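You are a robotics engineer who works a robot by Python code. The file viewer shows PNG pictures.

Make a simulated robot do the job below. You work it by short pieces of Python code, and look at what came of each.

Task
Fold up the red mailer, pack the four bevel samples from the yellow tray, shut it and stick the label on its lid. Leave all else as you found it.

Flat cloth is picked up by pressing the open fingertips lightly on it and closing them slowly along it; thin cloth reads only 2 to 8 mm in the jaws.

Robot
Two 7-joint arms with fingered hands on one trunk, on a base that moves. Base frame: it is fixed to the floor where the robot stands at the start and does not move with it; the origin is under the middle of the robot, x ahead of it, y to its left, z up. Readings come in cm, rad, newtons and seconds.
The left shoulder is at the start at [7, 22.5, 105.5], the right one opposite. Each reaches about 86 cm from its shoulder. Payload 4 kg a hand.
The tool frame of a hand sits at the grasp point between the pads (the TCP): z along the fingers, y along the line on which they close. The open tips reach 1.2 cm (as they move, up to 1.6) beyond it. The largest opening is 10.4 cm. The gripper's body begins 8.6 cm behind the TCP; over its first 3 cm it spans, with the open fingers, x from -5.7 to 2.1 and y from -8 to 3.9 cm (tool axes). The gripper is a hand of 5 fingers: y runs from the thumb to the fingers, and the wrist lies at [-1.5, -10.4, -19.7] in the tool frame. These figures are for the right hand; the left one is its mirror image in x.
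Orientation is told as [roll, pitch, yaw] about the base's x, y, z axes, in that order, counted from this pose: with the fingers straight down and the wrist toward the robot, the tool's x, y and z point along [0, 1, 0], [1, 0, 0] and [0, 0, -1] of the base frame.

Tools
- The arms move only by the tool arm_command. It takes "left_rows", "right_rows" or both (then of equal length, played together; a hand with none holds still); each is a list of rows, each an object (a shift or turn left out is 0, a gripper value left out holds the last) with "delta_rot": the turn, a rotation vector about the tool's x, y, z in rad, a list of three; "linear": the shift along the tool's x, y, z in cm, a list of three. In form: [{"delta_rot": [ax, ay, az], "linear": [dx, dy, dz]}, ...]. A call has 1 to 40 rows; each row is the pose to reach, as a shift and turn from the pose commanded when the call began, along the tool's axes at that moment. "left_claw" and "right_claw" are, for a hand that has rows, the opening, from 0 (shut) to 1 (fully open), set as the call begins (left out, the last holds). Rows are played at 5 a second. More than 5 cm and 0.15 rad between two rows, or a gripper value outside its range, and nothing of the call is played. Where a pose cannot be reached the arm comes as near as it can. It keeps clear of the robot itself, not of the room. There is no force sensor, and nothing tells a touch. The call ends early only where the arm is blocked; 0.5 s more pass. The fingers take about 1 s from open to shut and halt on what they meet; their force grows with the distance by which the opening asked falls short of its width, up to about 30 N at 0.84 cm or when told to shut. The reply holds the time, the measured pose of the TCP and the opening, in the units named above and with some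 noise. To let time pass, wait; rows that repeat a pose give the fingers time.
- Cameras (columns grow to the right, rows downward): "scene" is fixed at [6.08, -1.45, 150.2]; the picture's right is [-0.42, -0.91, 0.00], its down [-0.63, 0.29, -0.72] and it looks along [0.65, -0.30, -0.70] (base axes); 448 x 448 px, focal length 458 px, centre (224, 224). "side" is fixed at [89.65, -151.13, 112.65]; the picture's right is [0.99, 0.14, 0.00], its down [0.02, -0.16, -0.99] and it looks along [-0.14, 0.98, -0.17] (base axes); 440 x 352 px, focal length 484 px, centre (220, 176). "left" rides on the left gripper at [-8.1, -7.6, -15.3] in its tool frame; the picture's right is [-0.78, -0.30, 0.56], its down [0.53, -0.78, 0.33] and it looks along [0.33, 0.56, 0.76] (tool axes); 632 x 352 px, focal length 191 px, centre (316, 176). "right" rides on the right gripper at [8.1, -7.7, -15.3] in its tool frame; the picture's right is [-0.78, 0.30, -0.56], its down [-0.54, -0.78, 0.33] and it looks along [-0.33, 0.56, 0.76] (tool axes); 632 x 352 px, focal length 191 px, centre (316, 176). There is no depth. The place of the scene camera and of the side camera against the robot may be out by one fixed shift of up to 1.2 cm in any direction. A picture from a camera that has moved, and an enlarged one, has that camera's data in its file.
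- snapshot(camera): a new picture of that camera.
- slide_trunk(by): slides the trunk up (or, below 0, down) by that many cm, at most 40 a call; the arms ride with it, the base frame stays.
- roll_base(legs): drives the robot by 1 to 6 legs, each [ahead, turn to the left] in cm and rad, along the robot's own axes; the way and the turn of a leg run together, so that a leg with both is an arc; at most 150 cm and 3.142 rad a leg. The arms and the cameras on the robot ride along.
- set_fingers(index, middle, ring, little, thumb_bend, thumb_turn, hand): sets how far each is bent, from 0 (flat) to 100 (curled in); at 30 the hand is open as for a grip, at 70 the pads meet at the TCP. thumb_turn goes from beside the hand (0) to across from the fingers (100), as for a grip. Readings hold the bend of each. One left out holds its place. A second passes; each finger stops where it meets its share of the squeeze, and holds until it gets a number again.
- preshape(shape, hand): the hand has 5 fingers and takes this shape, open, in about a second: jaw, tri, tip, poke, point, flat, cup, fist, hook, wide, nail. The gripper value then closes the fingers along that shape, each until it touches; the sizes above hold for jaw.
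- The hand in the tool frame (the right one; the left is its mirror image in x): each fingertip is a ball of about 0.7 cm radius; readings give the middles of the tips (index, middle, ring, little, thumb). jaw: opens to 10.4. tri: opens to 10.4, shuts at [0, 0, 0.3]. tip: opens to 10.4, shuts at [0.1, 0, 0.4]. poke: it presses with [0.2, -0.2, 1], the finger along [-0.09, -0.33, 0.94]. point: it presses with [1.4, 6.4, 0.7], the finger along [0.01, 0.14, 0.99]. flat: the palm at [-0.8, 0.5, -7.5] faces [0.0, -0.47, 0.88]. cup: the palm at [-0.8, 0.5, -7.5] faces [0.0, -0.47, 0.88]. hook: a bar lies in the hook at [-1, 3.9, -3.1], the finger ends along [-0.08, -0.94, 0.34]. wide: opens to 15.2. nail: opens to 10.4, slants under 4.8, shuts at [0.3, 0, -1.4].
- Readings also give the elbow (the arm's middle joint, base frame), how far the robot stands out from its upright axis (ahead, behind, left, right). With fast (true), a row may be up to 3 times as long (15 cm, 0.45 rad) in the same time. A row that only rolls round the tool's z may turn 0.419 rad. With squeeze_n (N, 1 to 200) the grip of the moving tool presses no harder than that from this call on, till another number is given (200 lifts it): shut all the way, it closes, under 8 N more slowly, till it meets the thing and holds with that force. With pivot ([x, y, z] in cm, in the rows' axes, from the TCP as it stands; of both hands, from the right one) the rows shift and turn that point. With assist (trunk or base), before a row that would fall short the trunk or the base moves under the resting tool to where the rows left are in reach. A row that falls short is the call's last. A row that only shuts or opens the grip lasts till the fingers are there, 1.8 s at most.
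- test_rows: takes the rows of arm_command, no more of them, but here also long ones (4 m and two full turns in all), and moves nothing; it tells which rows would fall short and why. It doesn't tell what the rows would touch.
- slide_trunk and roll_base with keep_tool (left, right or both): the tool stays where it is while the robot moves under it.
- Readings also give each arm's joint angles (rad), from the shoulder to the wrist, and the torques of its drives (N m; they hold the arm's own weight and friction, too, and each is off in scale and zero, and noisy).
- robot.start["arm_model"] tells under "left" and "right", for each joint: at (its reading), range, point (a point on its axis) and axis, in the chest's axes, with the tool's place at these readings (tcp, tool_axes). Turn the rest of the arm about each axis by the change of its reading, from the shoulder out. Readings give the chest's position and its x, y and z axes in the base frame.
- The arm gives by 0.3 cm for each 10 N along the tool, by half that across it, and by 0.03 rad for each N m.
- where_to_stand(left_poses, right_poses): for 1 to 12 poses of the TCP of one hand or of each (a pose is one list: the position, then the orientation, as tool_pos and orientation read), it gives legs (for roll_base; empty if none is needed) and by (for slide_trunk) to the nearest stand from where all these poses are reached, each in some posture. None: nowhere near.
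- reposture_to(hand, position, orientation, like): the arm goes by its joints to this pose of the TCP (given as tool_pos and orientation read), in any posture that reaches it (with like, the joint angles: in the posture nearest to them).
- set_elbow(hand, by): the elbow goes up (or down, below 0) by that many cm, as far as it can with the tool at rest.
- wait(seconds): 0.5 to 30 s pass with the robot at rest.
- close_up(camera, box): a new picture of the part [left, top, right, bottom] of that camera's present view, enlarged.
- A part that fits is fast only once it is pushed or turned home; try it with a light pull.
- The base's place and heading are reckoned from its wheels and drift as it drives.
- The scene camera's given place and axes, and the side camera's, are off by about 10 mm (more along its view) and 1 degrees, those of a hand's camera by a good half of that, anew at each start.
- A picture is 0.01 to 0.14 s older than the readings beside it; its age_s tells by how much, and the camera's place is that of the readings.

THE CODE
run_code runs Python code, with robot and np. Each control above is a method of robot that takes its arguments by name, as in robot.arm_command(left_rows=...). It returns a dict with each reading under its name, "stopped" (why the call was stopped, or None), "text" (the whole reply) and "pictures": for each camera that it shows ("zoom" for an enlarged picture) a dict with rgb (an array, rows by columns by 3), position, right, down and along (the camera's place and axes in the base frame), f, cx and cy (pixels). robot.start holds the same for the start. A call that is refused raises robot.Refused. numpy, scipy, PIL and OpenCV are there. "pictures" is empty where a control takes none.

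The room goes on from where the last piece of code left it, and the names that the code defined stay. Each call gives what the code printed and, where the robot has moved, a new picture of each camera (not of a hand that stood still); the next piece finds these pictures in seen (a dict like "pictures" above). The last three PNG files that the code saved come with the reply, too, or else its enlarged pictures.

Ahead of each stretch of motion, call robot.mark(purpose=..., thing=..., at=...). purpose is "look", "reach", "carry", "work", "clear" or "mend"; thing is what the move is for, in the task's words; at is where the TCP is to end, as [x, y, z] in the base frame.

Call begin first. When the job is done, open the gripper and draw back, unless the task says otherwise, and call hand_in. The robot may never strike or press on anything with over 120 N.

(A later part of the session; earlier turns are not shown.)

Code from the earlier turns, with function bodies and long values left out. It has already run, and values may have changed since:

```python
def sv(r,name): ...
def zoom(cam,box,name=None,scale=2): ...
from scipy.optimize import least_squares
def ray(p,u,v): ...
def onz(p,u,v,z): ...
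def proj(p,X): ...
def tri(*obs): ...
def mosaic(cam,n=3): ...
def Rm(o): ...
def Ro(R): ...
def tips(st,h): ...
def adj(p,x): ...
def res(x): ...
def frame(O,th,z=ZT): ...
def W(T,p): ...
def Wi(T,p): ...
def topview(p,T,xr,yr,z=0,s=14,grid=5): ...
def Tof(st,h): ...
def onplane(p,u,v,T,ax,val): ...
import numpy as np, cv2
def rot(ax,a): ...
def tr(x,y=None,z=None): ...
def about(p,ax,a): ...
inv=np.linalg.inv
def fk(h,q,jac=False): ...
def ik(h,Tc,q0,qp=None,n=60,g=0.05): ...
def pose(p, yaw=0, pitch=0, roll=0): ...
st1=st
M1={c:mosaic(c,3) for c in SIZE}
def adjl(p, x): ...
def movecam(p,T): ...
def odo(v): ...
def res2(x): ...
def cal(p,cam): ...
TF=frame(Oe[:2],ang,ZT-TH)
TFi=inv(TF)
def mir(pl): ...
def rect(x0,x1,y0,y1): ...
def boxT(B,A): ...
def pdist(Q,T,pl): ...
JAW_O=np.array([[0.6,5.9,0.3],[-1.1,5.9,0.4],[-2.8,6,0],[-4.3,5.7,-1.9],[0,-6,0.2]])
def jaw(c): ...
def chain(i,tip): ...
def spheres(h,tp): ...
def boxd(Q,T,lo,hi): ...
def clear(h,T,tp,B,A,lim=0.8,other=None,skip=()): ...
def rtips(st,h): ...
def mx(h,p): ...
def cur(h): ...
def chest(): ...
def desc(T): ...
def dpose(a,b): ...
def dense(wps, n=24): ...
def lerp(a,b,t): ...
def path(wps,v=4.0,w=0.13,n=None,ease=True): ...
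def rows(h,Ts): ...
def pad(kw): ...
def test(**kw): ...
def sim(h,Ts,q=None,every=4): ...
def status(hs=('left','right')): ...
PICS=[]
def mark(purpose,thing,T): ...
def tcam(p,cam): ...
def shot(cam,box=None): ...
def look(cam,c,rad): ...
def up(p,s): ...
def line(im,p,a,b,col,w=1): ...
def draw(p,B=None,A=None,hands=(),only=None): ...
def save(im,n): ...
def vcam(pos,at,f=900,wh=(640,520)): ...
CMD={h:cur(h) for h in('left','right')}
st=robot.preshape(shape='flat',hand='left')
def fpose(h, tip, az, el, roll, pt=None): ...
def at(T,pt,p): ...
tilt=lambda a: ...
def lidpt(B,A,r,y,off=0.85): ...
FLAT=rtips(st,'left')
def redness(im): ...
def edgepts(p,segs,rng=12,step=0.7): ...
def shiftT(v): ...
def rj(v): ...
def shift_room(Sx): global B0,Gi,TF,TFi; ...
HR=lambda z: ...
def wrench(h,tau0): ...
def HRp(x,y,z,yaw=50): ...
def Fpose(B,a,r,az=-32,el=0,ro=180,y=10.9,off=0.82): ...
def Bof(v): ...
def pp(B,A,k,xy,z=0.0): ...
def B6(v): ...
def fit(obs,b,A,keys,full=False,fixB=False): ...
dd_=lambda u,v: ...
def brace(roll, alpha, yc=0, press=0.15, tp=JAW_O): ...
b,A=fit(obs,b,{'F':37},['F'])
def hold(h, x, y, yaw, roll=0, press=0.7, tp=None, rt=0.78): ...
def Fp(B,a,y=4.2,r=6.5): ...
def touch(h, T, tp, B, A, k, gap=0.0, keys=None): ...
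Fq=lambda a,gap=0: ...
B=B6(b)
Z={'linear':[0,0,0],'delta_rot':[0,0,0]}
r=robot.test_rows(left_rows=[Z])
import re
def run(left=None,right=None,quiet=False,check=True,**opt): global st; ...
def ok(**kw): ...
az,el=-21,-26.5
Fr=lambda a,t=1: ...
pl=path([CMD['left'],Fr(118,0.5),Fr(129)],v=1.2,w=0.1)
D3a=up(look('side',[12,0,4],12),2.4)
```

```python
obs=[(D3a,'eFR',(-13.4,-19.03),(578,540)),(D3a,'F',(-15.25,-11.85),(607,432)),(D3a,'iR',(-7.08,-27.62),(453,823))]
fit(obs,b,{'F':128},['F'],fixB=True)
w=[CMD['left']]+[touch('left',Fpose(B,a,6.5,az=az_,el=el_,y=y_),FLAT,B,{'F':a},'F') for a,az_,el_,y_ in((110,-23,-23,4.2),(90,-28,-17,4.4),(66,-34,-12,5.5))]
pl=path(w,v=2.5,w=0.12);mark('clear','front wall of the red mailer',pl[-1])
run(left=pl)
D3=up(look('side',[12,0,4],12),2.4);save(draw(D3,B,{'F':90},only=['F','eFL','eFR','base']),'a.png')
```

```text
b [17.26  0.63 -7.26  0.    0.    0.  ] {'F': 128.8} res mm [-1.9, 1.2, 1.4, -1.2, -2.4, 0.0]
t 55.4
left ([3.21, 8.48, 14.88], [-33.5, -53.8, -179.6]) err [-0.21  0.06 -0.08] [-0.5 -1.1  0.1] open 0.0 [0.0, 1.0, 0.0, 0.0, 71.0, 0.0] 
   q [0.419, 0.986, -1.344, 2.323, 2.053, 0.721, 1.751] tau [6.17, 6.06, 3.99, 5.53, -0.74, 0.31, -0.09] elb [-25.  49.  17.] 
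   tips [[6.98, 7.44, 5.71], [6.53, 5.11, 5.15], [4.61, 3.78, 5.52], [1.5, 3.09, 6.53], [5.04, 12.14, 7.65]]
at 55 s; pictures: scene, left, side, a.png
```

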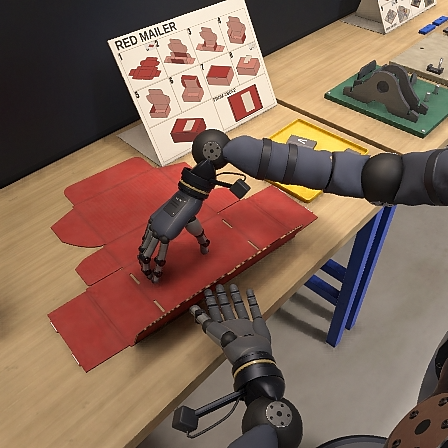

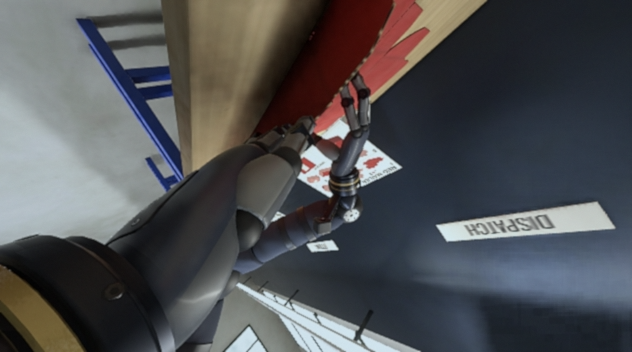

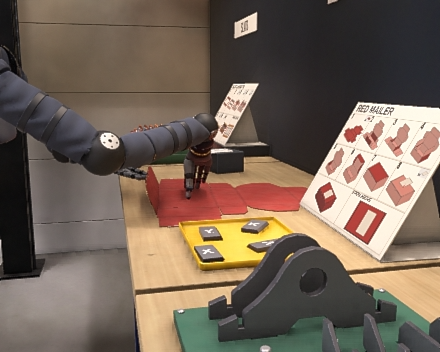

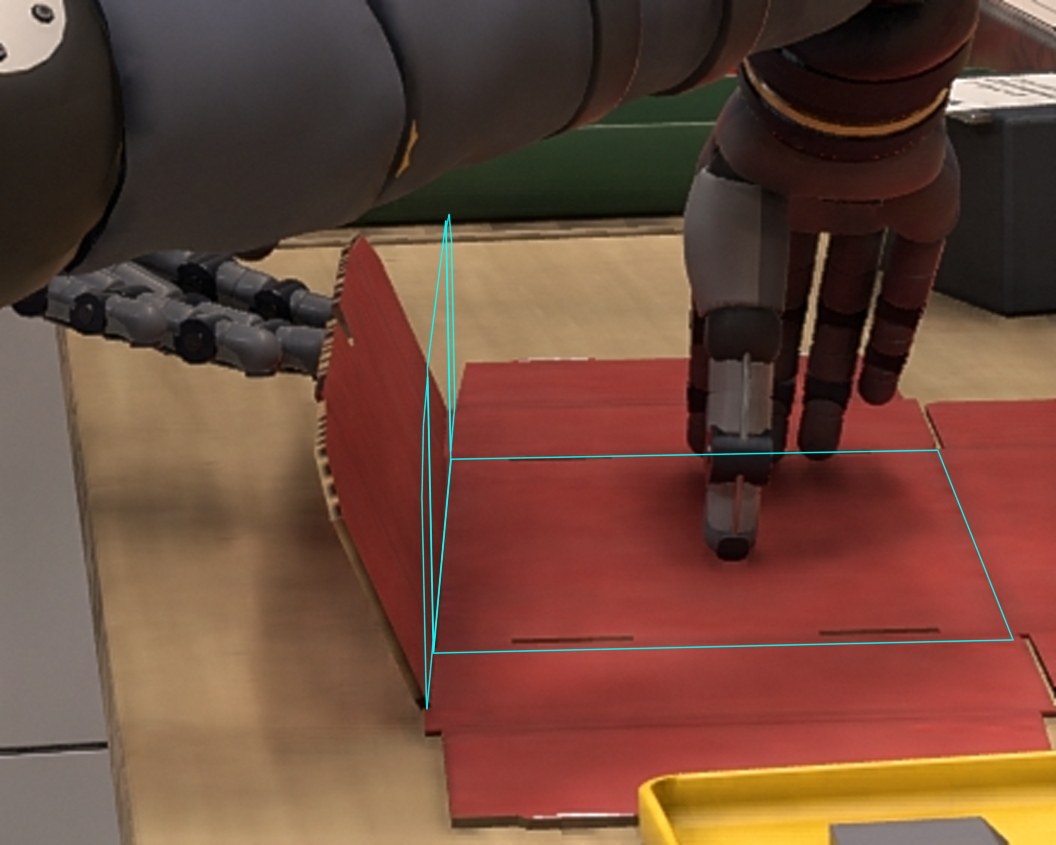

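```python
obs=[(D3,'eFR',(-13.4,-19.03),(334,518)),(D3,'F',(-15.25,-11.85),(319,398)),(D3,'eFL',(-13.4,19.03),(361,234)),(D3,'iR',(-7.08,-27.62),(453,823)),(D3,'iL',(-7.08,27.62),(467,363))]
b2,A=fit(obs,b,{'F':66},['F'],fixB=True)
print(clear('left',cur('left'),rtips(st,'left'),B,A,1.5))
save(up(look('right',[7,6,5.5],4),2)['rgb'],'a.png')
save(up(look('left',W(cur('left'),mx('left',FLAT[0])),5),2)['rgb'],'b.png')
save(up(look('scene',[7,6,5.5],7),2)['rgb'],'c.png')
```

```text
b [17.26  0.63 -7.26  0.    0.    0.  ] {'F': 67.7} res mm [-0.4, -0.3, -0.9, -1.8, 7.5, 6.9, -2.4, 0.0, 3.2, 0.3]
{'F': ('index2', 0.2)}
at 59 s; pictures: a.png, b.png, c.png
```

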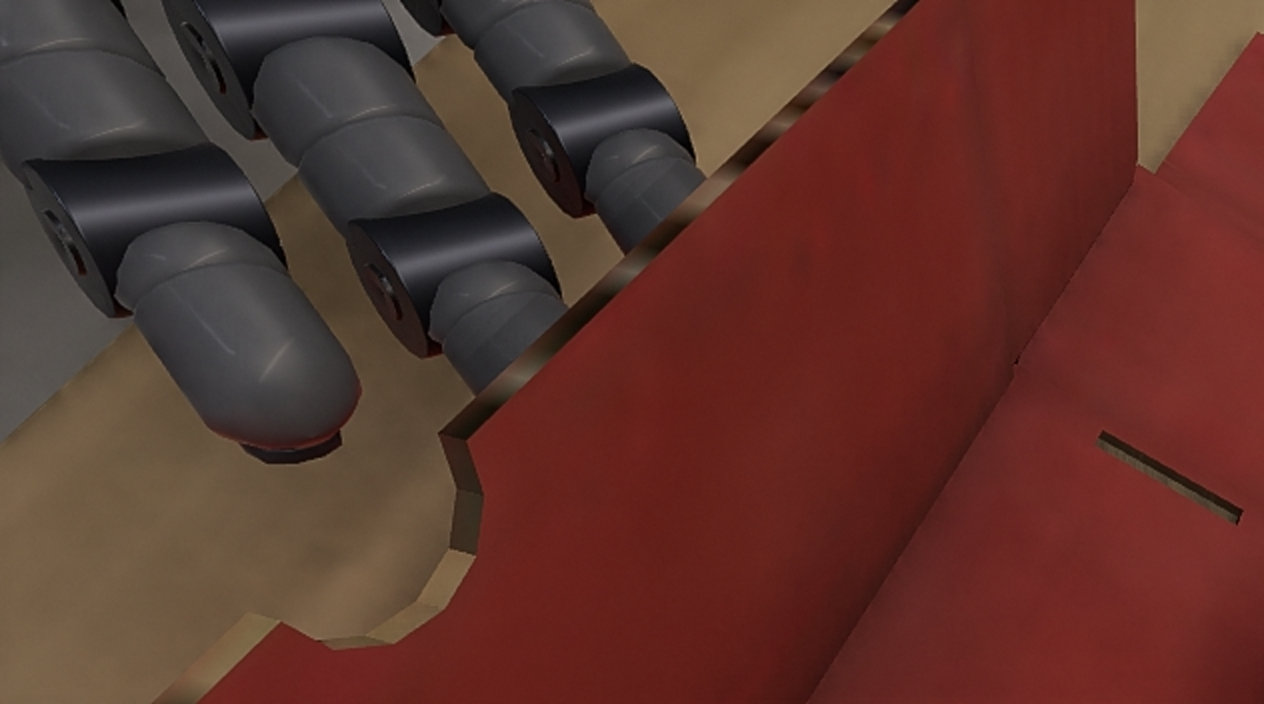

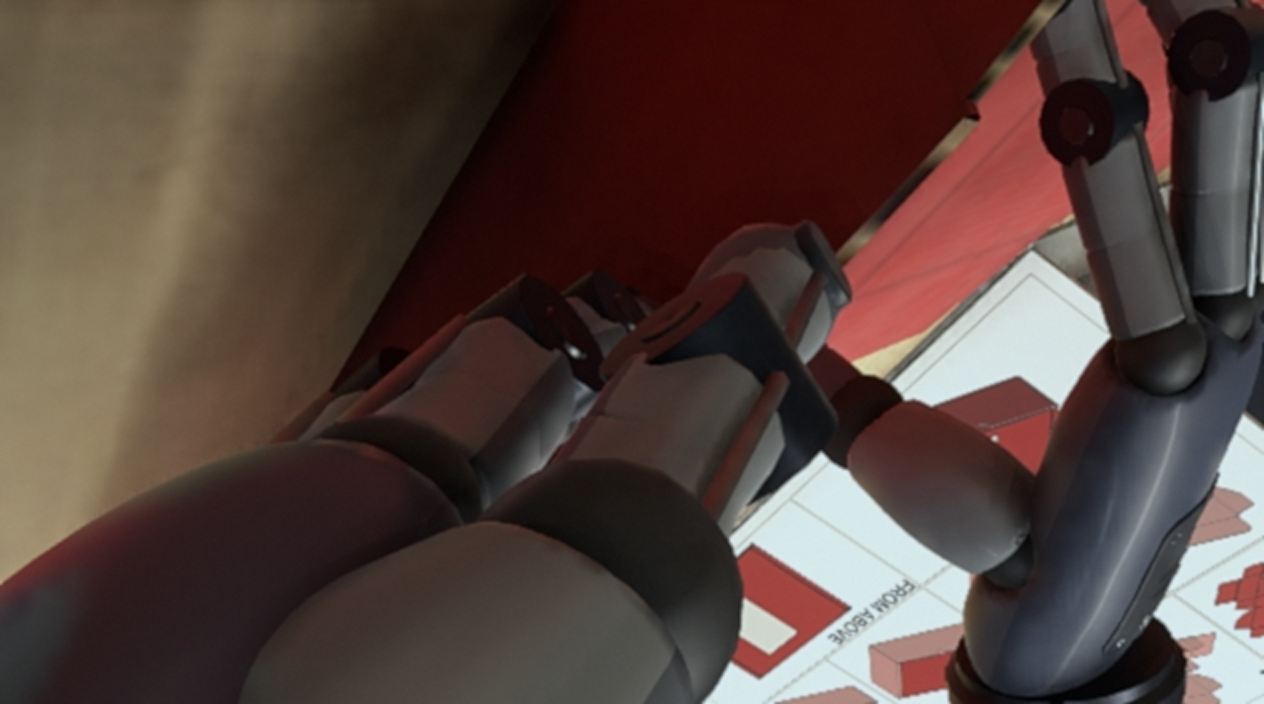

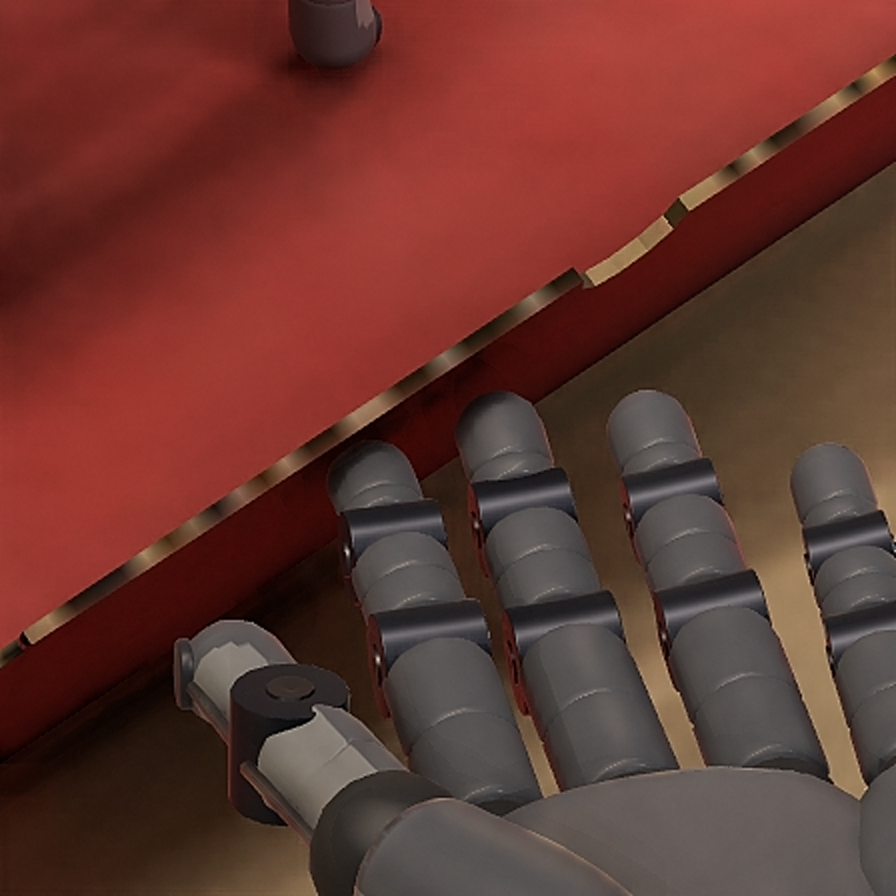

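```python
def campose(h):
    p=robot.snapshot(camera=h)['pictures'][h];p0=M1[h];T1=Tof(st1,h)
    f=lambda p:np.vstack([np.hstack([np.array([p['right'],p['down'],p['along']]).T,np.array(p['position'])[:,None]]),[0,0,0,1]])
    return TFi@f(p)@inv(f(p0))@T1
def cmd_from_test(h):
    t=robot.test_rows(**{h+'_rows':[Z]});return W(TFi,t[h+' fingertips at the last pose, as now bent (base frame)'])
print(desc(campose('left')),desc(CMD['left']));print((cmd_from_test('left')-W(CMD['left'],st['left_fingertips'])).round(2))
A={'F':67.7}
def foot(alpha,roll,yc,zt,gap=0.0):
    n=np.array([np.sin(np.radians(alpha)),0,np.cos(np.radians(alpha))])
    mk=lambda v:pose([v[0],yc,v[1]],v[2],v[3],roll)
    def f(v):
        t=W(mk(v),JAW_O);return [t[4,2]-zt,t[0,2]-zt,(t[4]-[-7.65,0,0.1])@n-0.83-gap,(t[0]-[-7.65,0,0.1])@n-0.83-gap]
    return mk(least_squares(f,[-6,1.5,90,0]).x)
G1=foot(68,-13,2.8,1.3);print(desc(G1),W(G1,JAW_O).round(2),clear('right',B@G1,JAW_O,B,A,0.6))
Bw=tr(4.3,1.6,0)
Lsb=fpose('left',[15.5,25,8],-74,-11,178)
wl=[CMD['left'],fpose('left',[2.5,13,8.5],-42,-12,180),fpose('left',[3,22,10],-56,-12,179),Lsb]
pl=path(wl,v=3.0,w=0.11)
pr1=path([CMD['right'],tr(0,0,1.1)@CMD['right']@tr(0,0,0),tr(0,0,0.1)@B@tr(2,0,0)@G1,B@tr(0.3,0,0)@G1],n=len(pl))
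pr2=path([B@tr(0.3,0,0)@G1,lerp(B,Bw,0.5)@G1,Bw@G1],v=1.5)
print(len(pl),len(pr2),ok(left=pl,right=pr1+pr2))
for a,c in list(zip(pl,pr1)):print(np.round(W(a,mx('left',FLAT[1])),1),clear('left',a,FLAT,B,A,1.5,other=('right',c,JAW_O)),clear('right',c,JAW_O,B,A,0.4))
for t in(0.3,0.6,1):print(clear('left',Lsb,FLAT,lerp(B,Bw,t),A,3,other=('right',lerp(B,Bw,t)@G1,JAW_O)))
```

```text
([3.34, 8.39, 15.12], [-33.5, -53.7, -179.5]) ([3.42, 8.41, 14.95], [-34.0, -55.0, 180.0])
[[-0.02  0.1   0.05]
 [ 0.04  0.01  0.02]
 [ 0.05  0.04  0.02]
 [-0.03  0.04  0.06]
 [ 0.03  0.   -0.06]]
([-7.0, 2.8, 1.61], [87.3, 1.1, -13.0]) [[-7.24  8.73  1.3 ]
 [-5.56  8.64  1.58]
 [-3.99  8.65  2.36]
 [-2.98  8.26  4.54]
 [-7.24 -3.19  1.3 ]] {'base': ('thumb2', 0.3), 'F': ('thumb2', -0.06), 'table': ('thumb2', 0.5)}
13 11 ok
[5.6 6.  5.6] {'F': ('index2', 0.81)} {'base': ('middle2', -0.06), 'table': ('middle2', 0.14)}
[4.3 7.9 6.6] {} {}
[ 3.1 10.3  7.6] {} {}
[ 2.5 13.   8.5] {} {}
[ 2.4 15.7  9.1] {} {}
[ 2.5 18.5  9.6] {} {}
[ 2.8 21.3  9.9] {} {}
[ 4.1 23.   9.9] {} {}
[ 6.5 24.   9.7] {} {}
[ 9.1 24.6  9.3] {} {}
[11.8 24.9  8.8] {} {'base': ('thumb2', 0.4)}
[14.1 25.   8.3] {} {'base': ('thumb2', 0.34)}
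[15.5 25.   8. ] {} {'base': ('thumb2', 0.3), 'F': ('thumb2', 0.21)}
{}
{}
{}
at 61 s; pictures: scene, left, side
```

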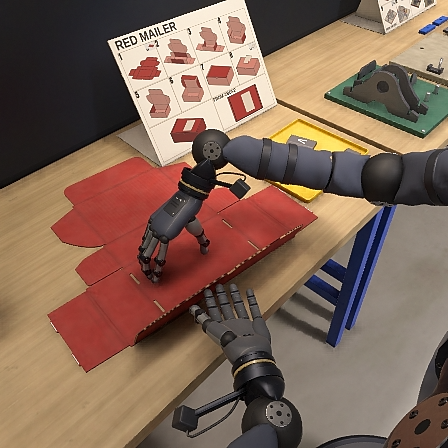

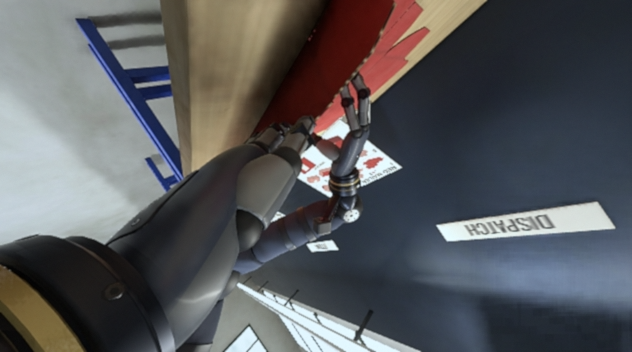

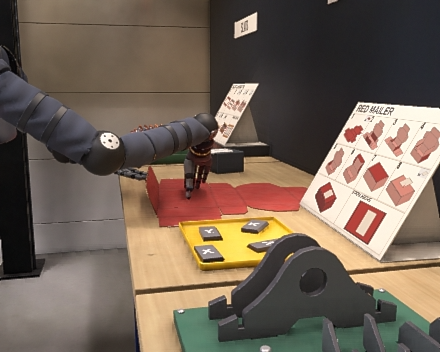

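```python
Lsb=fpose('left',[18.5,25,6.0],-76,-10,178)
wl=[CMD['left'],fpose('left',[2.5,13,8.5],-42,-12,180),fpose('left',[3.5,22,10],-56,-12,179),fpose('left',[10,25,9],-67,-11,179),Lsb]
pr=path([CMD['right'],tr(0,0,1.15)@CMD['right'],tr(0,0,0.1)@B@tr(2.5,0,0)@G1],v=2.2,w=0.08,ease=False)+path([tr(0,0,0.1)@B@tr(2.5,0,0)@G1,B@G1,lerp(B,Bw,0.5)@G1,Bw@G1],v=1.3)
pl=path(wl,n=16)
print(len(pr),max(dpose(a,c)[0] for a,c in zip(pl,pl[1:])))
mark('work','red mailer',pr[-1])
run(left=pl,right=pr)
S3=up(look('scene',[10,3,0],33),2.4);save(draw(S3,Bw,A),'a.png')
D3=up(look('side',[12,0,3],22),2.4);save(draw(D3,Bw,A),'b.png')
```

```text
20 2.565188705838631
t 67.1
left ([17.98, 30.04, 15.9], [-72.8, -52.3, -175.7]) err [-0.19  0.18  0.  ] [-0.4 -0.8  0.1] open 9.59 [0.0, 1.0, 0.0, 0.0, 71.0, 0.0] 
   q [0.538, 0.693, -0.222, 1.023, 2.286, -1.543, 1.503] tau [12.11, 9.56, 4.16, 4.57, 1.11, -0.02, -0.04] elb [-18.  43.  14.] 
   tips [[20.5, 26.64, 6.76], [18.61, 25.18, 6.26], [16.28, 25.49, 6.52], [13.48, 27.1, 7.37], [22.14, 31.41, 8.83]]
right ([-2.73, 4.4, 1.73], [87.1, 1.3, -13.4]) err [-0.03  0.    0.11] [ 0.2 -0.4 -0.2] open 10.19 [30.0, 30.0, 30.0, 30.0, 32.0, 97.0] 
   q [0.564, 0.419, -1.059, 2.166, 0.688, -1.285, -0.257] tau [11.18, 0.2, 4.61, 5.86, 0.23, 0.82, -0.03] elb [-14. -34.  10.] 
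   tips [[-2.95, 10.3, 1.43], [-1.27, 10.28, 1.74], [0.23, 10.19, 2.53], [1.3, 9.8, 4.73], [-3.0, -1.63, 1.43]]
at 67 s; pictures: scene, right, left, side, a.png, b.png
```

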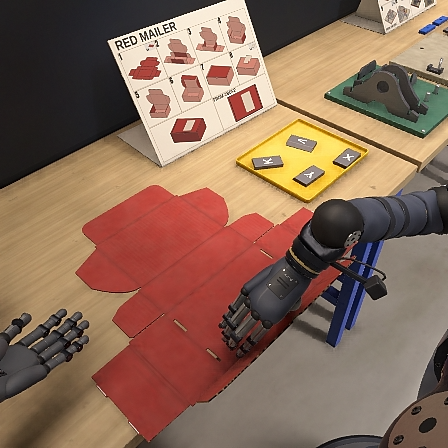

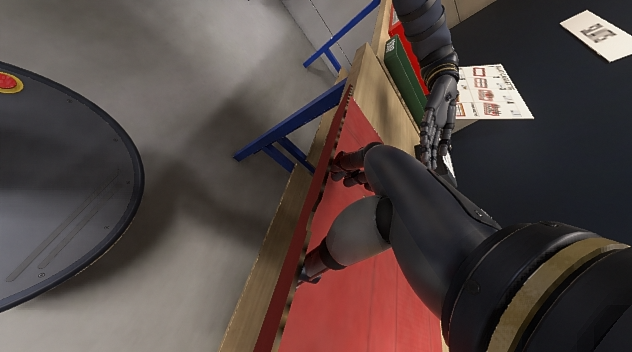

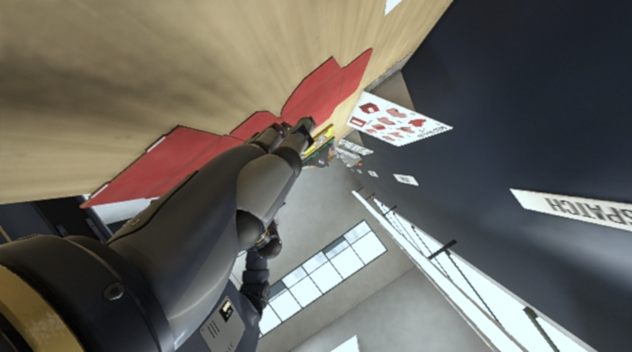

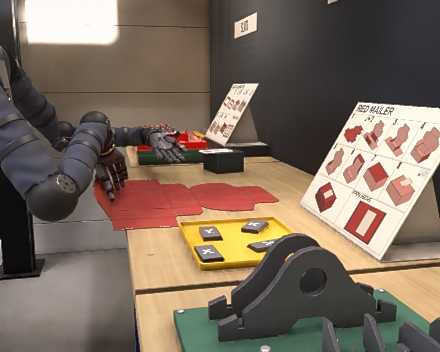

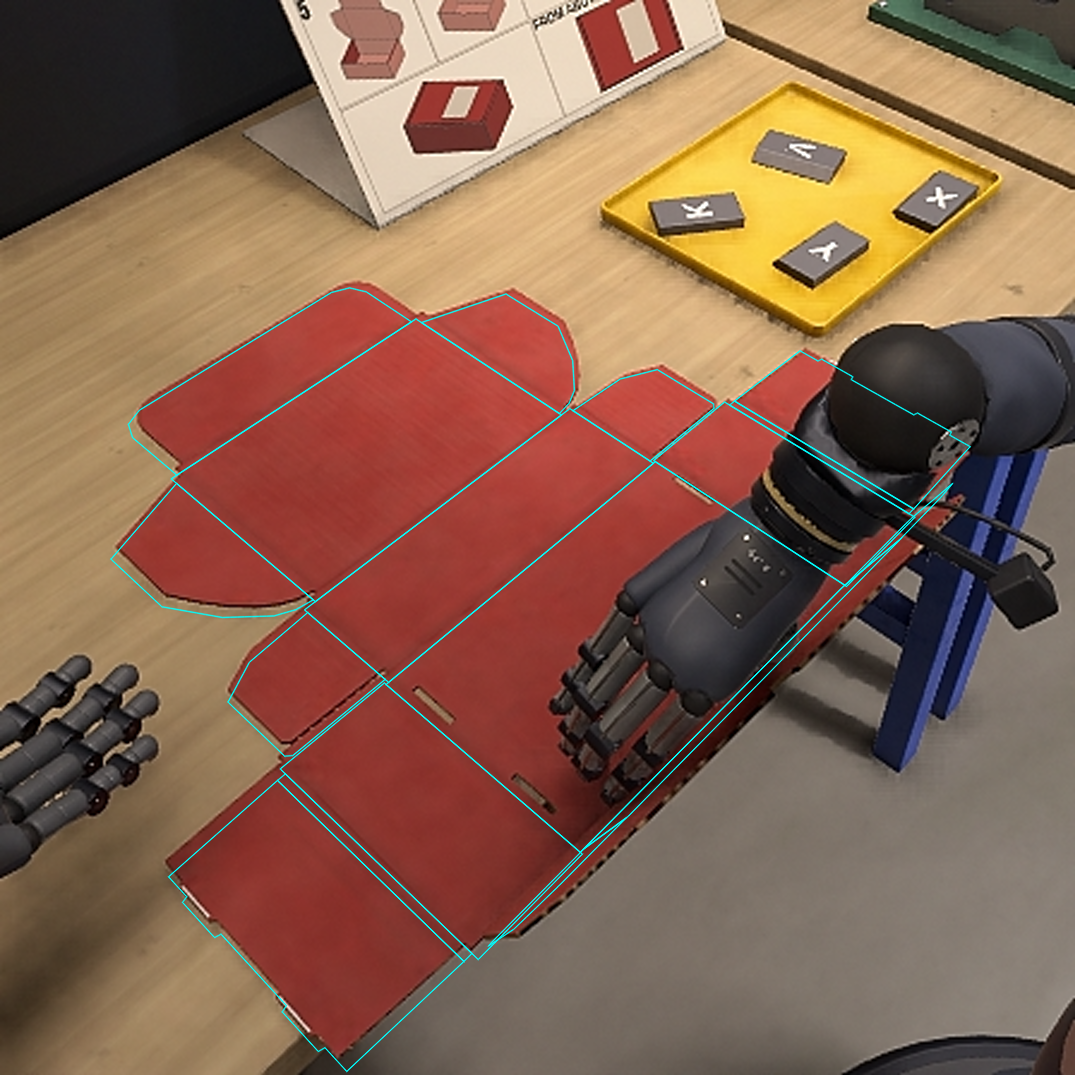

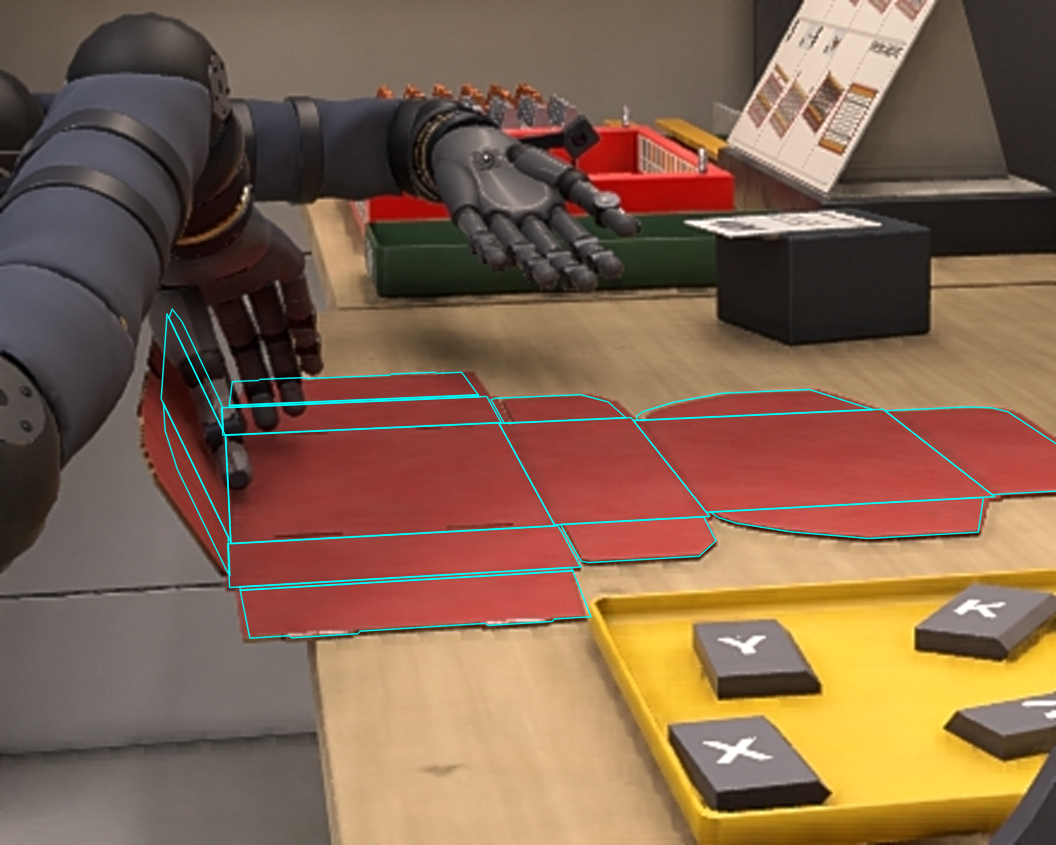

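```python
obs=[(S3,'iL',(-7.08,27.62),(340,1057)),(S3,'iL',(7.08,27.62),(166,861)),(S3,'iR',(7.08,-27.62),(805,349)),(S3,'dR',(27.3,-17.62),(514,290)),(S3,'dL',(27.3,17.62),(116,549)),(S3,'eFL',(-13.4,19.03),(519,937)),
(D3,'iR',(-7.08,-27.62),(246,638)),(D3,'eFR',(-13.4,-19.03),(156,474)),(D3,'F',(-15.25,-11.85),(141,404)),(D3,'eKR',(13.4,-19.03),(699,557))]
b,A=fit(obs,[4.3,1.6,0],{'F':58},['F']);B=B6(b)
print(clear('right',cur('right'),rtips(st,'right'),B,A,1.0))
Rr_=tcam(mosaic('right',2),'right');save(draw(Rr_,B,A,only=['F','eFL','eFR','base']),'a.png')
D3=up(look('side',[-3,-5,3],8),2.4);save(draw(D3,B,A,only=['F','eFL','eFR','base']),'b.png')
```

```text
b [ 4.54  1.34 -0.96  0.    0.    0.  ] {'F': 59.3} res mm [-0.3, 0.7, 0.4, 1.1, 0.4, 0.5, -0.7, -0.1, -0.1, -0.5, -0.4, -1.3, -0.7, 0.6, 0.9, 2.0, -0.3, 3.0, 0.2, 0.9]
{'base': ('thumb2', 0.43), 'F': ('index2', -0.14)}
at 67 s; pictures: a.png, b.png
```

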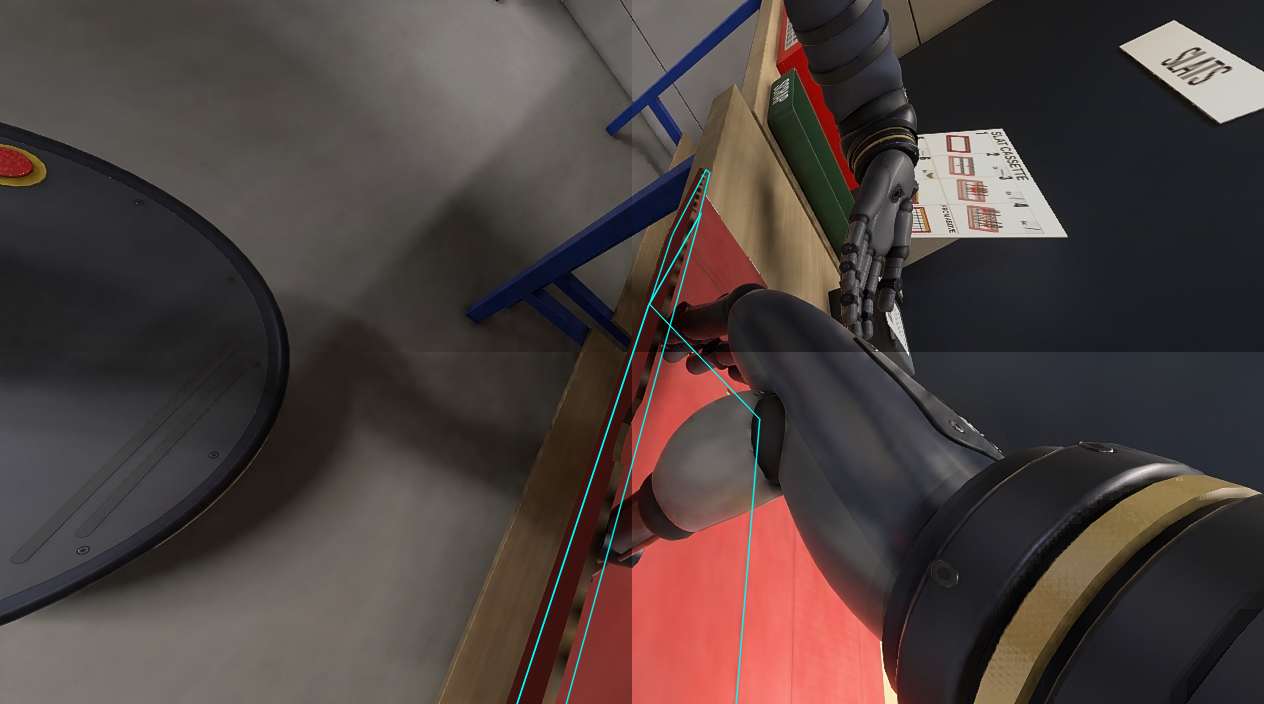

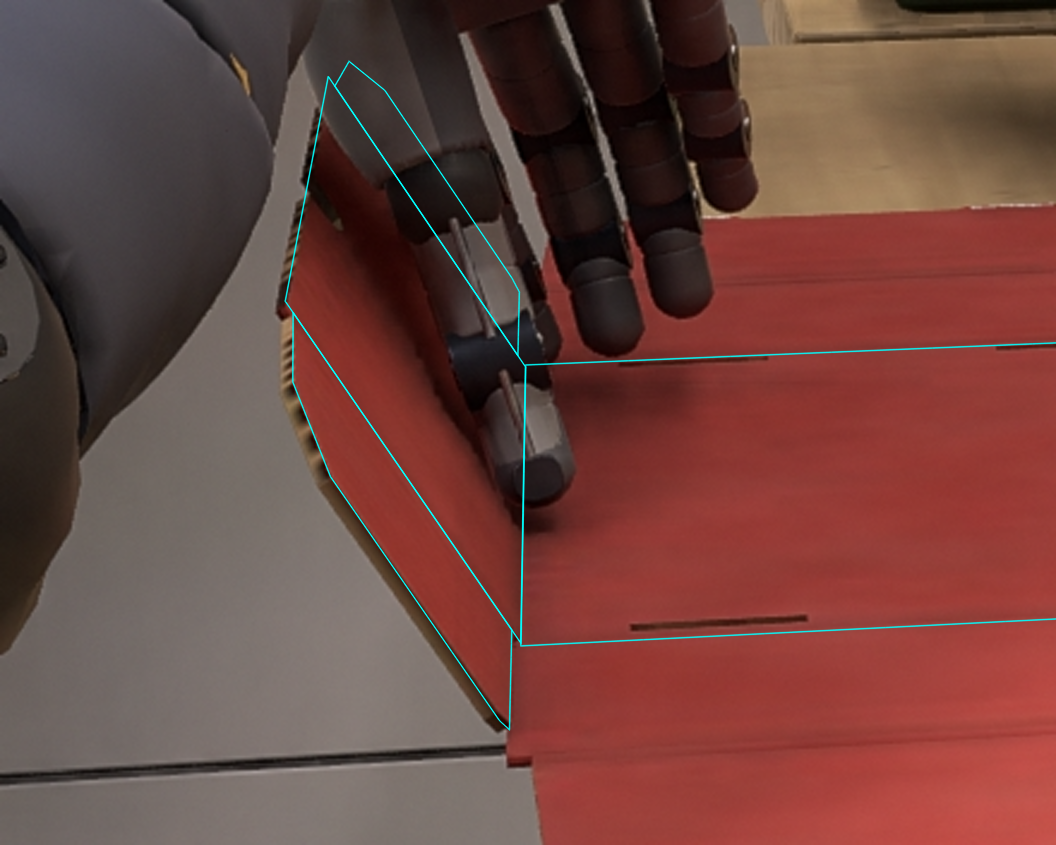

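```python
mark('reach','back wall of the red mailer',tr(22,14,12))
st=robot.set_fingers(index=16,middle=19,ring=15,little=2,hand='left');print(st['left_fingertips'],st['left_bend'])
CURL=rtips(st,'left')
f_=np.array([0,0.731,0.682]);n_=np.array([0,-0.682,0.731]);print((CURL@f_).round(2),(CURL@n_).round(2))
def rock(a): return about([-0.05,0,-0.1],'y',-a)
Bt=rock(18)@B;At={'F':59,'K':-3.5,'lid':-1.7}
print('insert')
for y,z in((25,6),(22,4.6),(18,4.2),(14,4.4),(9.5,5.0)):
    T=fpose('left',[23.3-(y-9.5)*0.25,y+1.3,z],-76,-10,172,CURL[1]);print(y,clear('left',T,CURL,Bt,At,2.0))
Rt=rock(18)@tr(0,0,-0.5)@CMD['right'];print(clear('right',Rt,JAW_O,Bt,At,1.0),ok(right=path([CMD['right'],tr(0,0,-0.5)@CMD['right'],Rt])))
```

```text
[[-0.92, 7.95, -0.79], [1.1, 7.81, 0.04], [2.94, 7.97, -0.9], [5.46, 7.65, -3.64], [-4.03, 5.54, -4.7]] [16.0, 19.0, 15.0, 0.0, 75.0, 6.0]
[5.27 5.74 5.21 3.11 0.84] [-6.   -5.3  -6.09 -7.88 -7.21]
insert
25 {}
22 {'table': ('little1', 1.01)}
18 {'eKL': ('ring2', 1.92), 'table': ('little1', 0.61), 'disp': ('cam', 1.75)}
14 {'eKL': ('ring2', 1.99), 'dL': ('middle2', 1.27), 'table': ('little1', 0.81), 'disp': ('cam', 1.78)}
9.5 {'lid': ('middle2', 0.93), 'eKL': ('palm', -0.75), 'dL': ('thumb1', 0.12), 'table': ('little1', 1.41)}
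{'base': ('thumb2', -0.2), 'F': ('index2', -0.44), 'table': ('middle2', 0.78)} ok
at 68 s; pictures: scene, right, left, side
```

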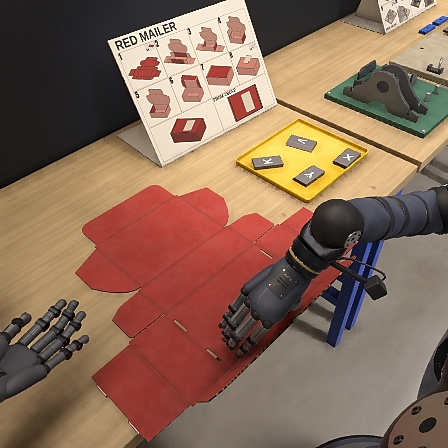

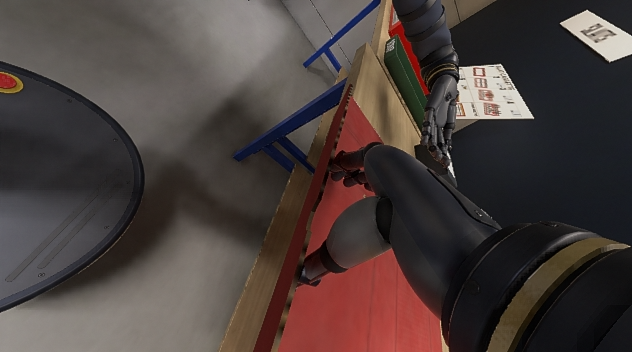

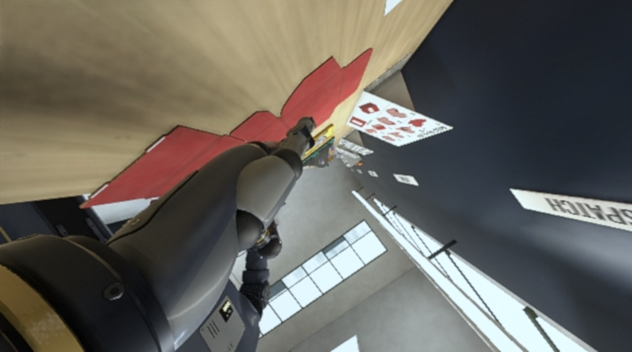

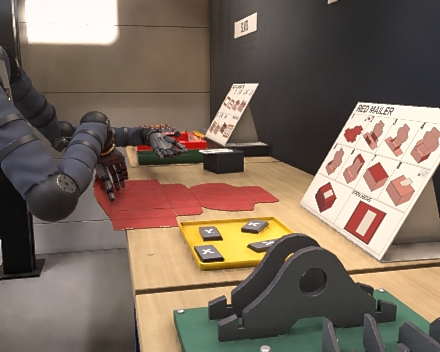

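```python
Rc=tr(0.35,0,-0.5)@CMD['right']
pr=path([CMD['right'],Rc,rock(10)@Rc,rock(21)@Rc],v=1.0,w=0.06)
mark('work','red mailer',pr[-1]);run(right=pr)
Bt=rock(21)@B
D3=up(look('side',[14,0,6],22),2.4);save(draw(D3,Bt,At),'b.png')
S3=up(look('scene',[12,6,4],33),2.4);save(draw(S3,Bt,At),'a.png')
```

```text
t 70.6
right ([-2.75, 4.39, 0.49], [87.9, 2.1, -34.1]) err [-0.11 -0.01  0.28] [ 0.  -0.1  0.1] open 9.46 [33.0, 30.0, 30.0, 30.0, 35.0, 97.0] 
   q [0.429, 0.457, -1.196, 2.258, 0.176, -1.152, -0.283] tau [7.46, 2.15, 3.4, 5.17, -0.13, 0.28, 0.03] elb [-18. -36.   8.] 
   tips [[-2.91, 10.04, 0.08], [-1.4, 10.27, 0.99], [-0.28, 10.19, 2.26], [-0.05, 9.81, 4.71], [-2.87, -1.41, 0.25]]
at 71 s; pictures: scene, right, side, b.png, a.png
```

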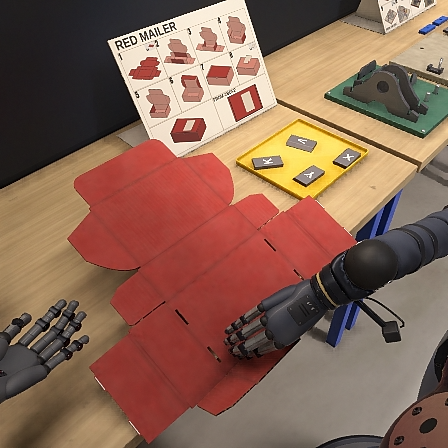

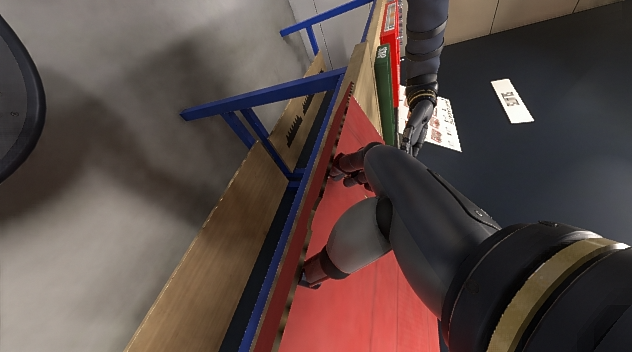

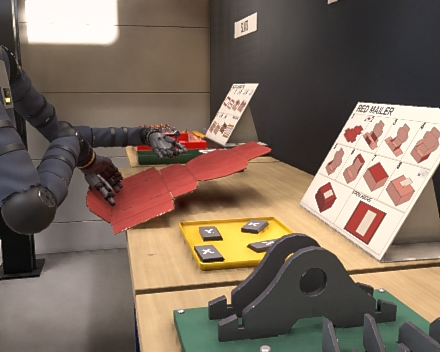

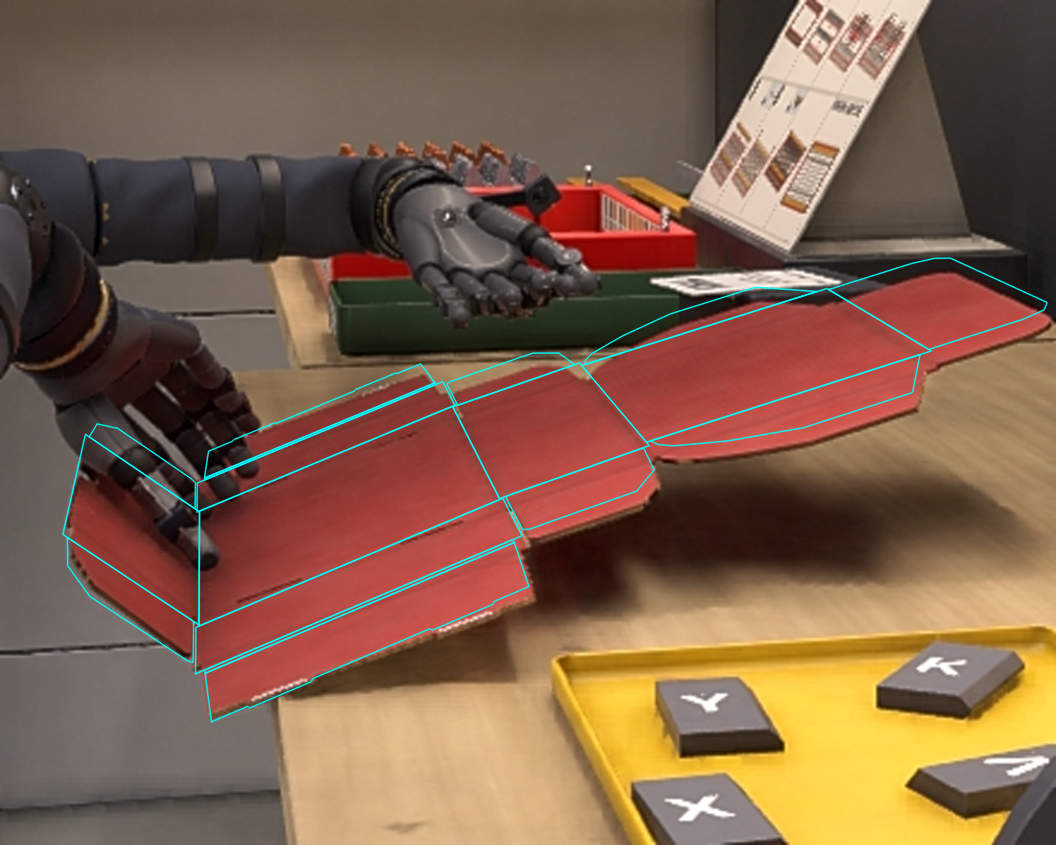

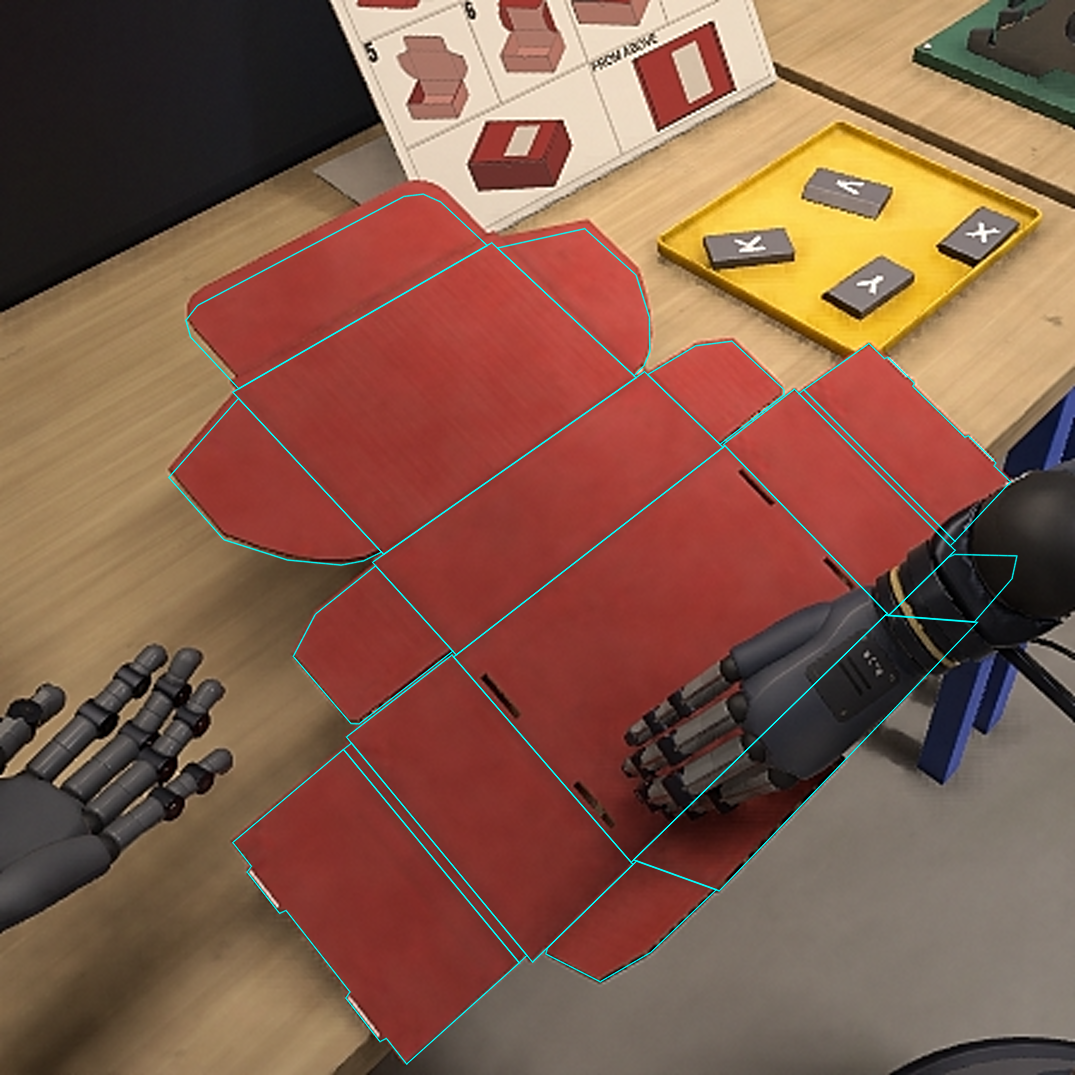

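```python
obs=[(S3,'iL',(-7.08,27.62),(406,1062)),(S3,'iL',(7.08,27.62),(233,842)),(S3,'iR',(7.08,-27.62),(871,344)),(S3,'dR',(27.3,-17.62),(588,220)),(S3,'dL',(27.3,17.62),(169,467)),(S3,'eFL',(-13.4,19.03),(600,981)),(S3,'eKL',(13.4,19.03),(294,655)),
(D3,'iR',(-7.08,-27.62),(214,718)),(D3,'iR',(7.08,-27.62),(534,600)),(D3,'eKR',(13.4,-19.03),(643,505)),(D3,'dR',(27.3,-17.62),(920,406)),(D3,'F',(-15.25,-11.85),(67,533)),(D3,'iL',(7.08,27.62),(424,373))]
bt,At=fit(obs,[4.3,1.3,-1,1.5,-19.5,0],{'F':59,'K':-2,'lid':-1,'oL':0,'oR':0},['F','K','lid','oL','oR'],full=True);Bt=B6(bt)
Bf=rock(bt[4])@Bt;print(np.round(Bf,3))
B=Bof([Bf[0,3],Bf[1,3],bt[2]])
Lin=lambda y,z,ro=170,el=-9:fpose('left',[23.8-(y-9.5)*0.22,y+1.3,z],-78,el,ro,CURL[1])
wl=[CMD['left'],Lin(21,5.3,173),Lin(16,4.7),Lin(10.5,5.1),Lin(9.0,5.8,166,-8)]
pl=path(wl,v=2.5)
for T in pl:print(np.round(W(T,mx('left',CURL[1])),1),clear('left',T,CURL,Bt,At,1.5))
def Kst(a): return {'F':59,'K':a,'lid':11*min(1,max(a,0)/31)}
def Kp(a,az,el,ro,r=12,y=9):
    AA=Kst(a);T=fpose('left',W(boxT(B,AA)['lid'],[7.65+r,y,-0.85]),az,el,ro,CURL[1]);return touch('left',T,CURL,B,AA,'lid',keys=['lid','K'])
SCH=[(25,-81,-5,152),(40,-85,-3,135),(60,-89,-3,113),(80,-92,-6,92),(102,-93,-10,72)]
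def holdI(x,y,yaw,roll,press=0.7):
    def f(v):
        t=W(pose([v[2],y,v[0]],yaw,v[1],roll),JAW_O);return [t[4,2]-0.93,t[:4,2].min()-0.93,t[0,0]-x]
    v=least_squares(f,[1.3,0,x]).x;return pose([v[2],y,v[0]-press],yaw,v[1],roll)
H3=B@holdI(1.5,4.0,80,-25)
arc=[Kp(*s) for s in SCH]
for s,T in zip(SCH,arc):print(s,clear('left',T,CURL,B,Kst(s[0]),1.2),clear('right',tr(0,0,0.7)@H3,JAW_O,B,Kst(s[0]),1.5,skip=('base','table')))
print(ok(left=pl+path([pl[-1]]+arc,v=2.5)))
```

```text
b [  4.38   1.19  -1.14   1.41 -18.7    0.94] {'F': 57.8, 'K': -0.4, 'lid': 1.5, 'oL': -1.3, 'oR': 1.5} res mm [0.3, -1.1, 0.3, -0.4, -2.5, 1.0, -1.1, 3.5, 0.5, 1.4, 0.4, -3.1, 0.0, -0.1, -1.3, 0.4, -0.1, -1.7, 0.3, -0.1, -2.8, -8.3, -0.2, 0.4, 1.8, -0.1]
[[ 1.     0.019 -0.     4.63 ]
 [-0.019  1.    -0.01   1.194]
 [ 0.     0.01   1.    -0.091]
 [ 0.     0.     0.     1.   ]]
[19.  24.8  8.6] {}
[20.  24.1  6.9] {}
[21.2 22.5  5.4] {'disp': ('cam', 1.14)}
[21.8 20.3  4.9] {'table': ('little1', 1.19), 'disp': ('cam', 0.49)}
[22.3 17.9  4.7] {'table': ('little1', 0.92), 'disp': ('cam', 0.65)}
[22.8 15.6  4.7] {'table': ('little1', 0.95), 'disp': ('cam', 0.71)}
[23.4 13.3  4.9] {'table': ('little1', 1.12), 'disp': ('cam', 0.79)}
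[23.6 11.3  5.3] {'eKL': ('palm', 0.52), 'table': ('little1', 1.4), 'disp': ('cam', 1.21)}
[23.9 10.3  5.8] {'eKL': ('palm', 0.24), 'dL': ('thumb1', 0.58)}
(25, -81, -5, 152) {'lid': ('middle2', -0.0), 'eKL': ('palm', -0.09), 'dL': ('thumb1', -0.79), 'table': ('little1', 0.03)} {'oL': ('index2', 1.49)}
(40, -85, -3, 135) {'lid': ('middle2', 0.0), 'eKL': ('palm', 0.89), 'dL': ('thumb1', -0.56)} {'oL': ('index2', 1.49)}
(60, -89, -3, 113) {'lid': ('middle2', 0.0), 'dL': ('thumb1', -0.26)} {'oL': ('index2', 1.49)}
(80, -92, -6, 92) {'lid': ('middle2', 0.0), 'dL': ('thumb0', 0.18)} {'oL': ('index2', 1.49)}
(102, -93, -10, 72) {'lid': ('middle2', 0.0), 'dL': ('thumb0', 0.91)} {'K': ('little2', 0.85), 'lid': ('palm', 1.15), 'oL': ('index2', 1.49)}
ok
at 73 s; pictures: scene, side
```

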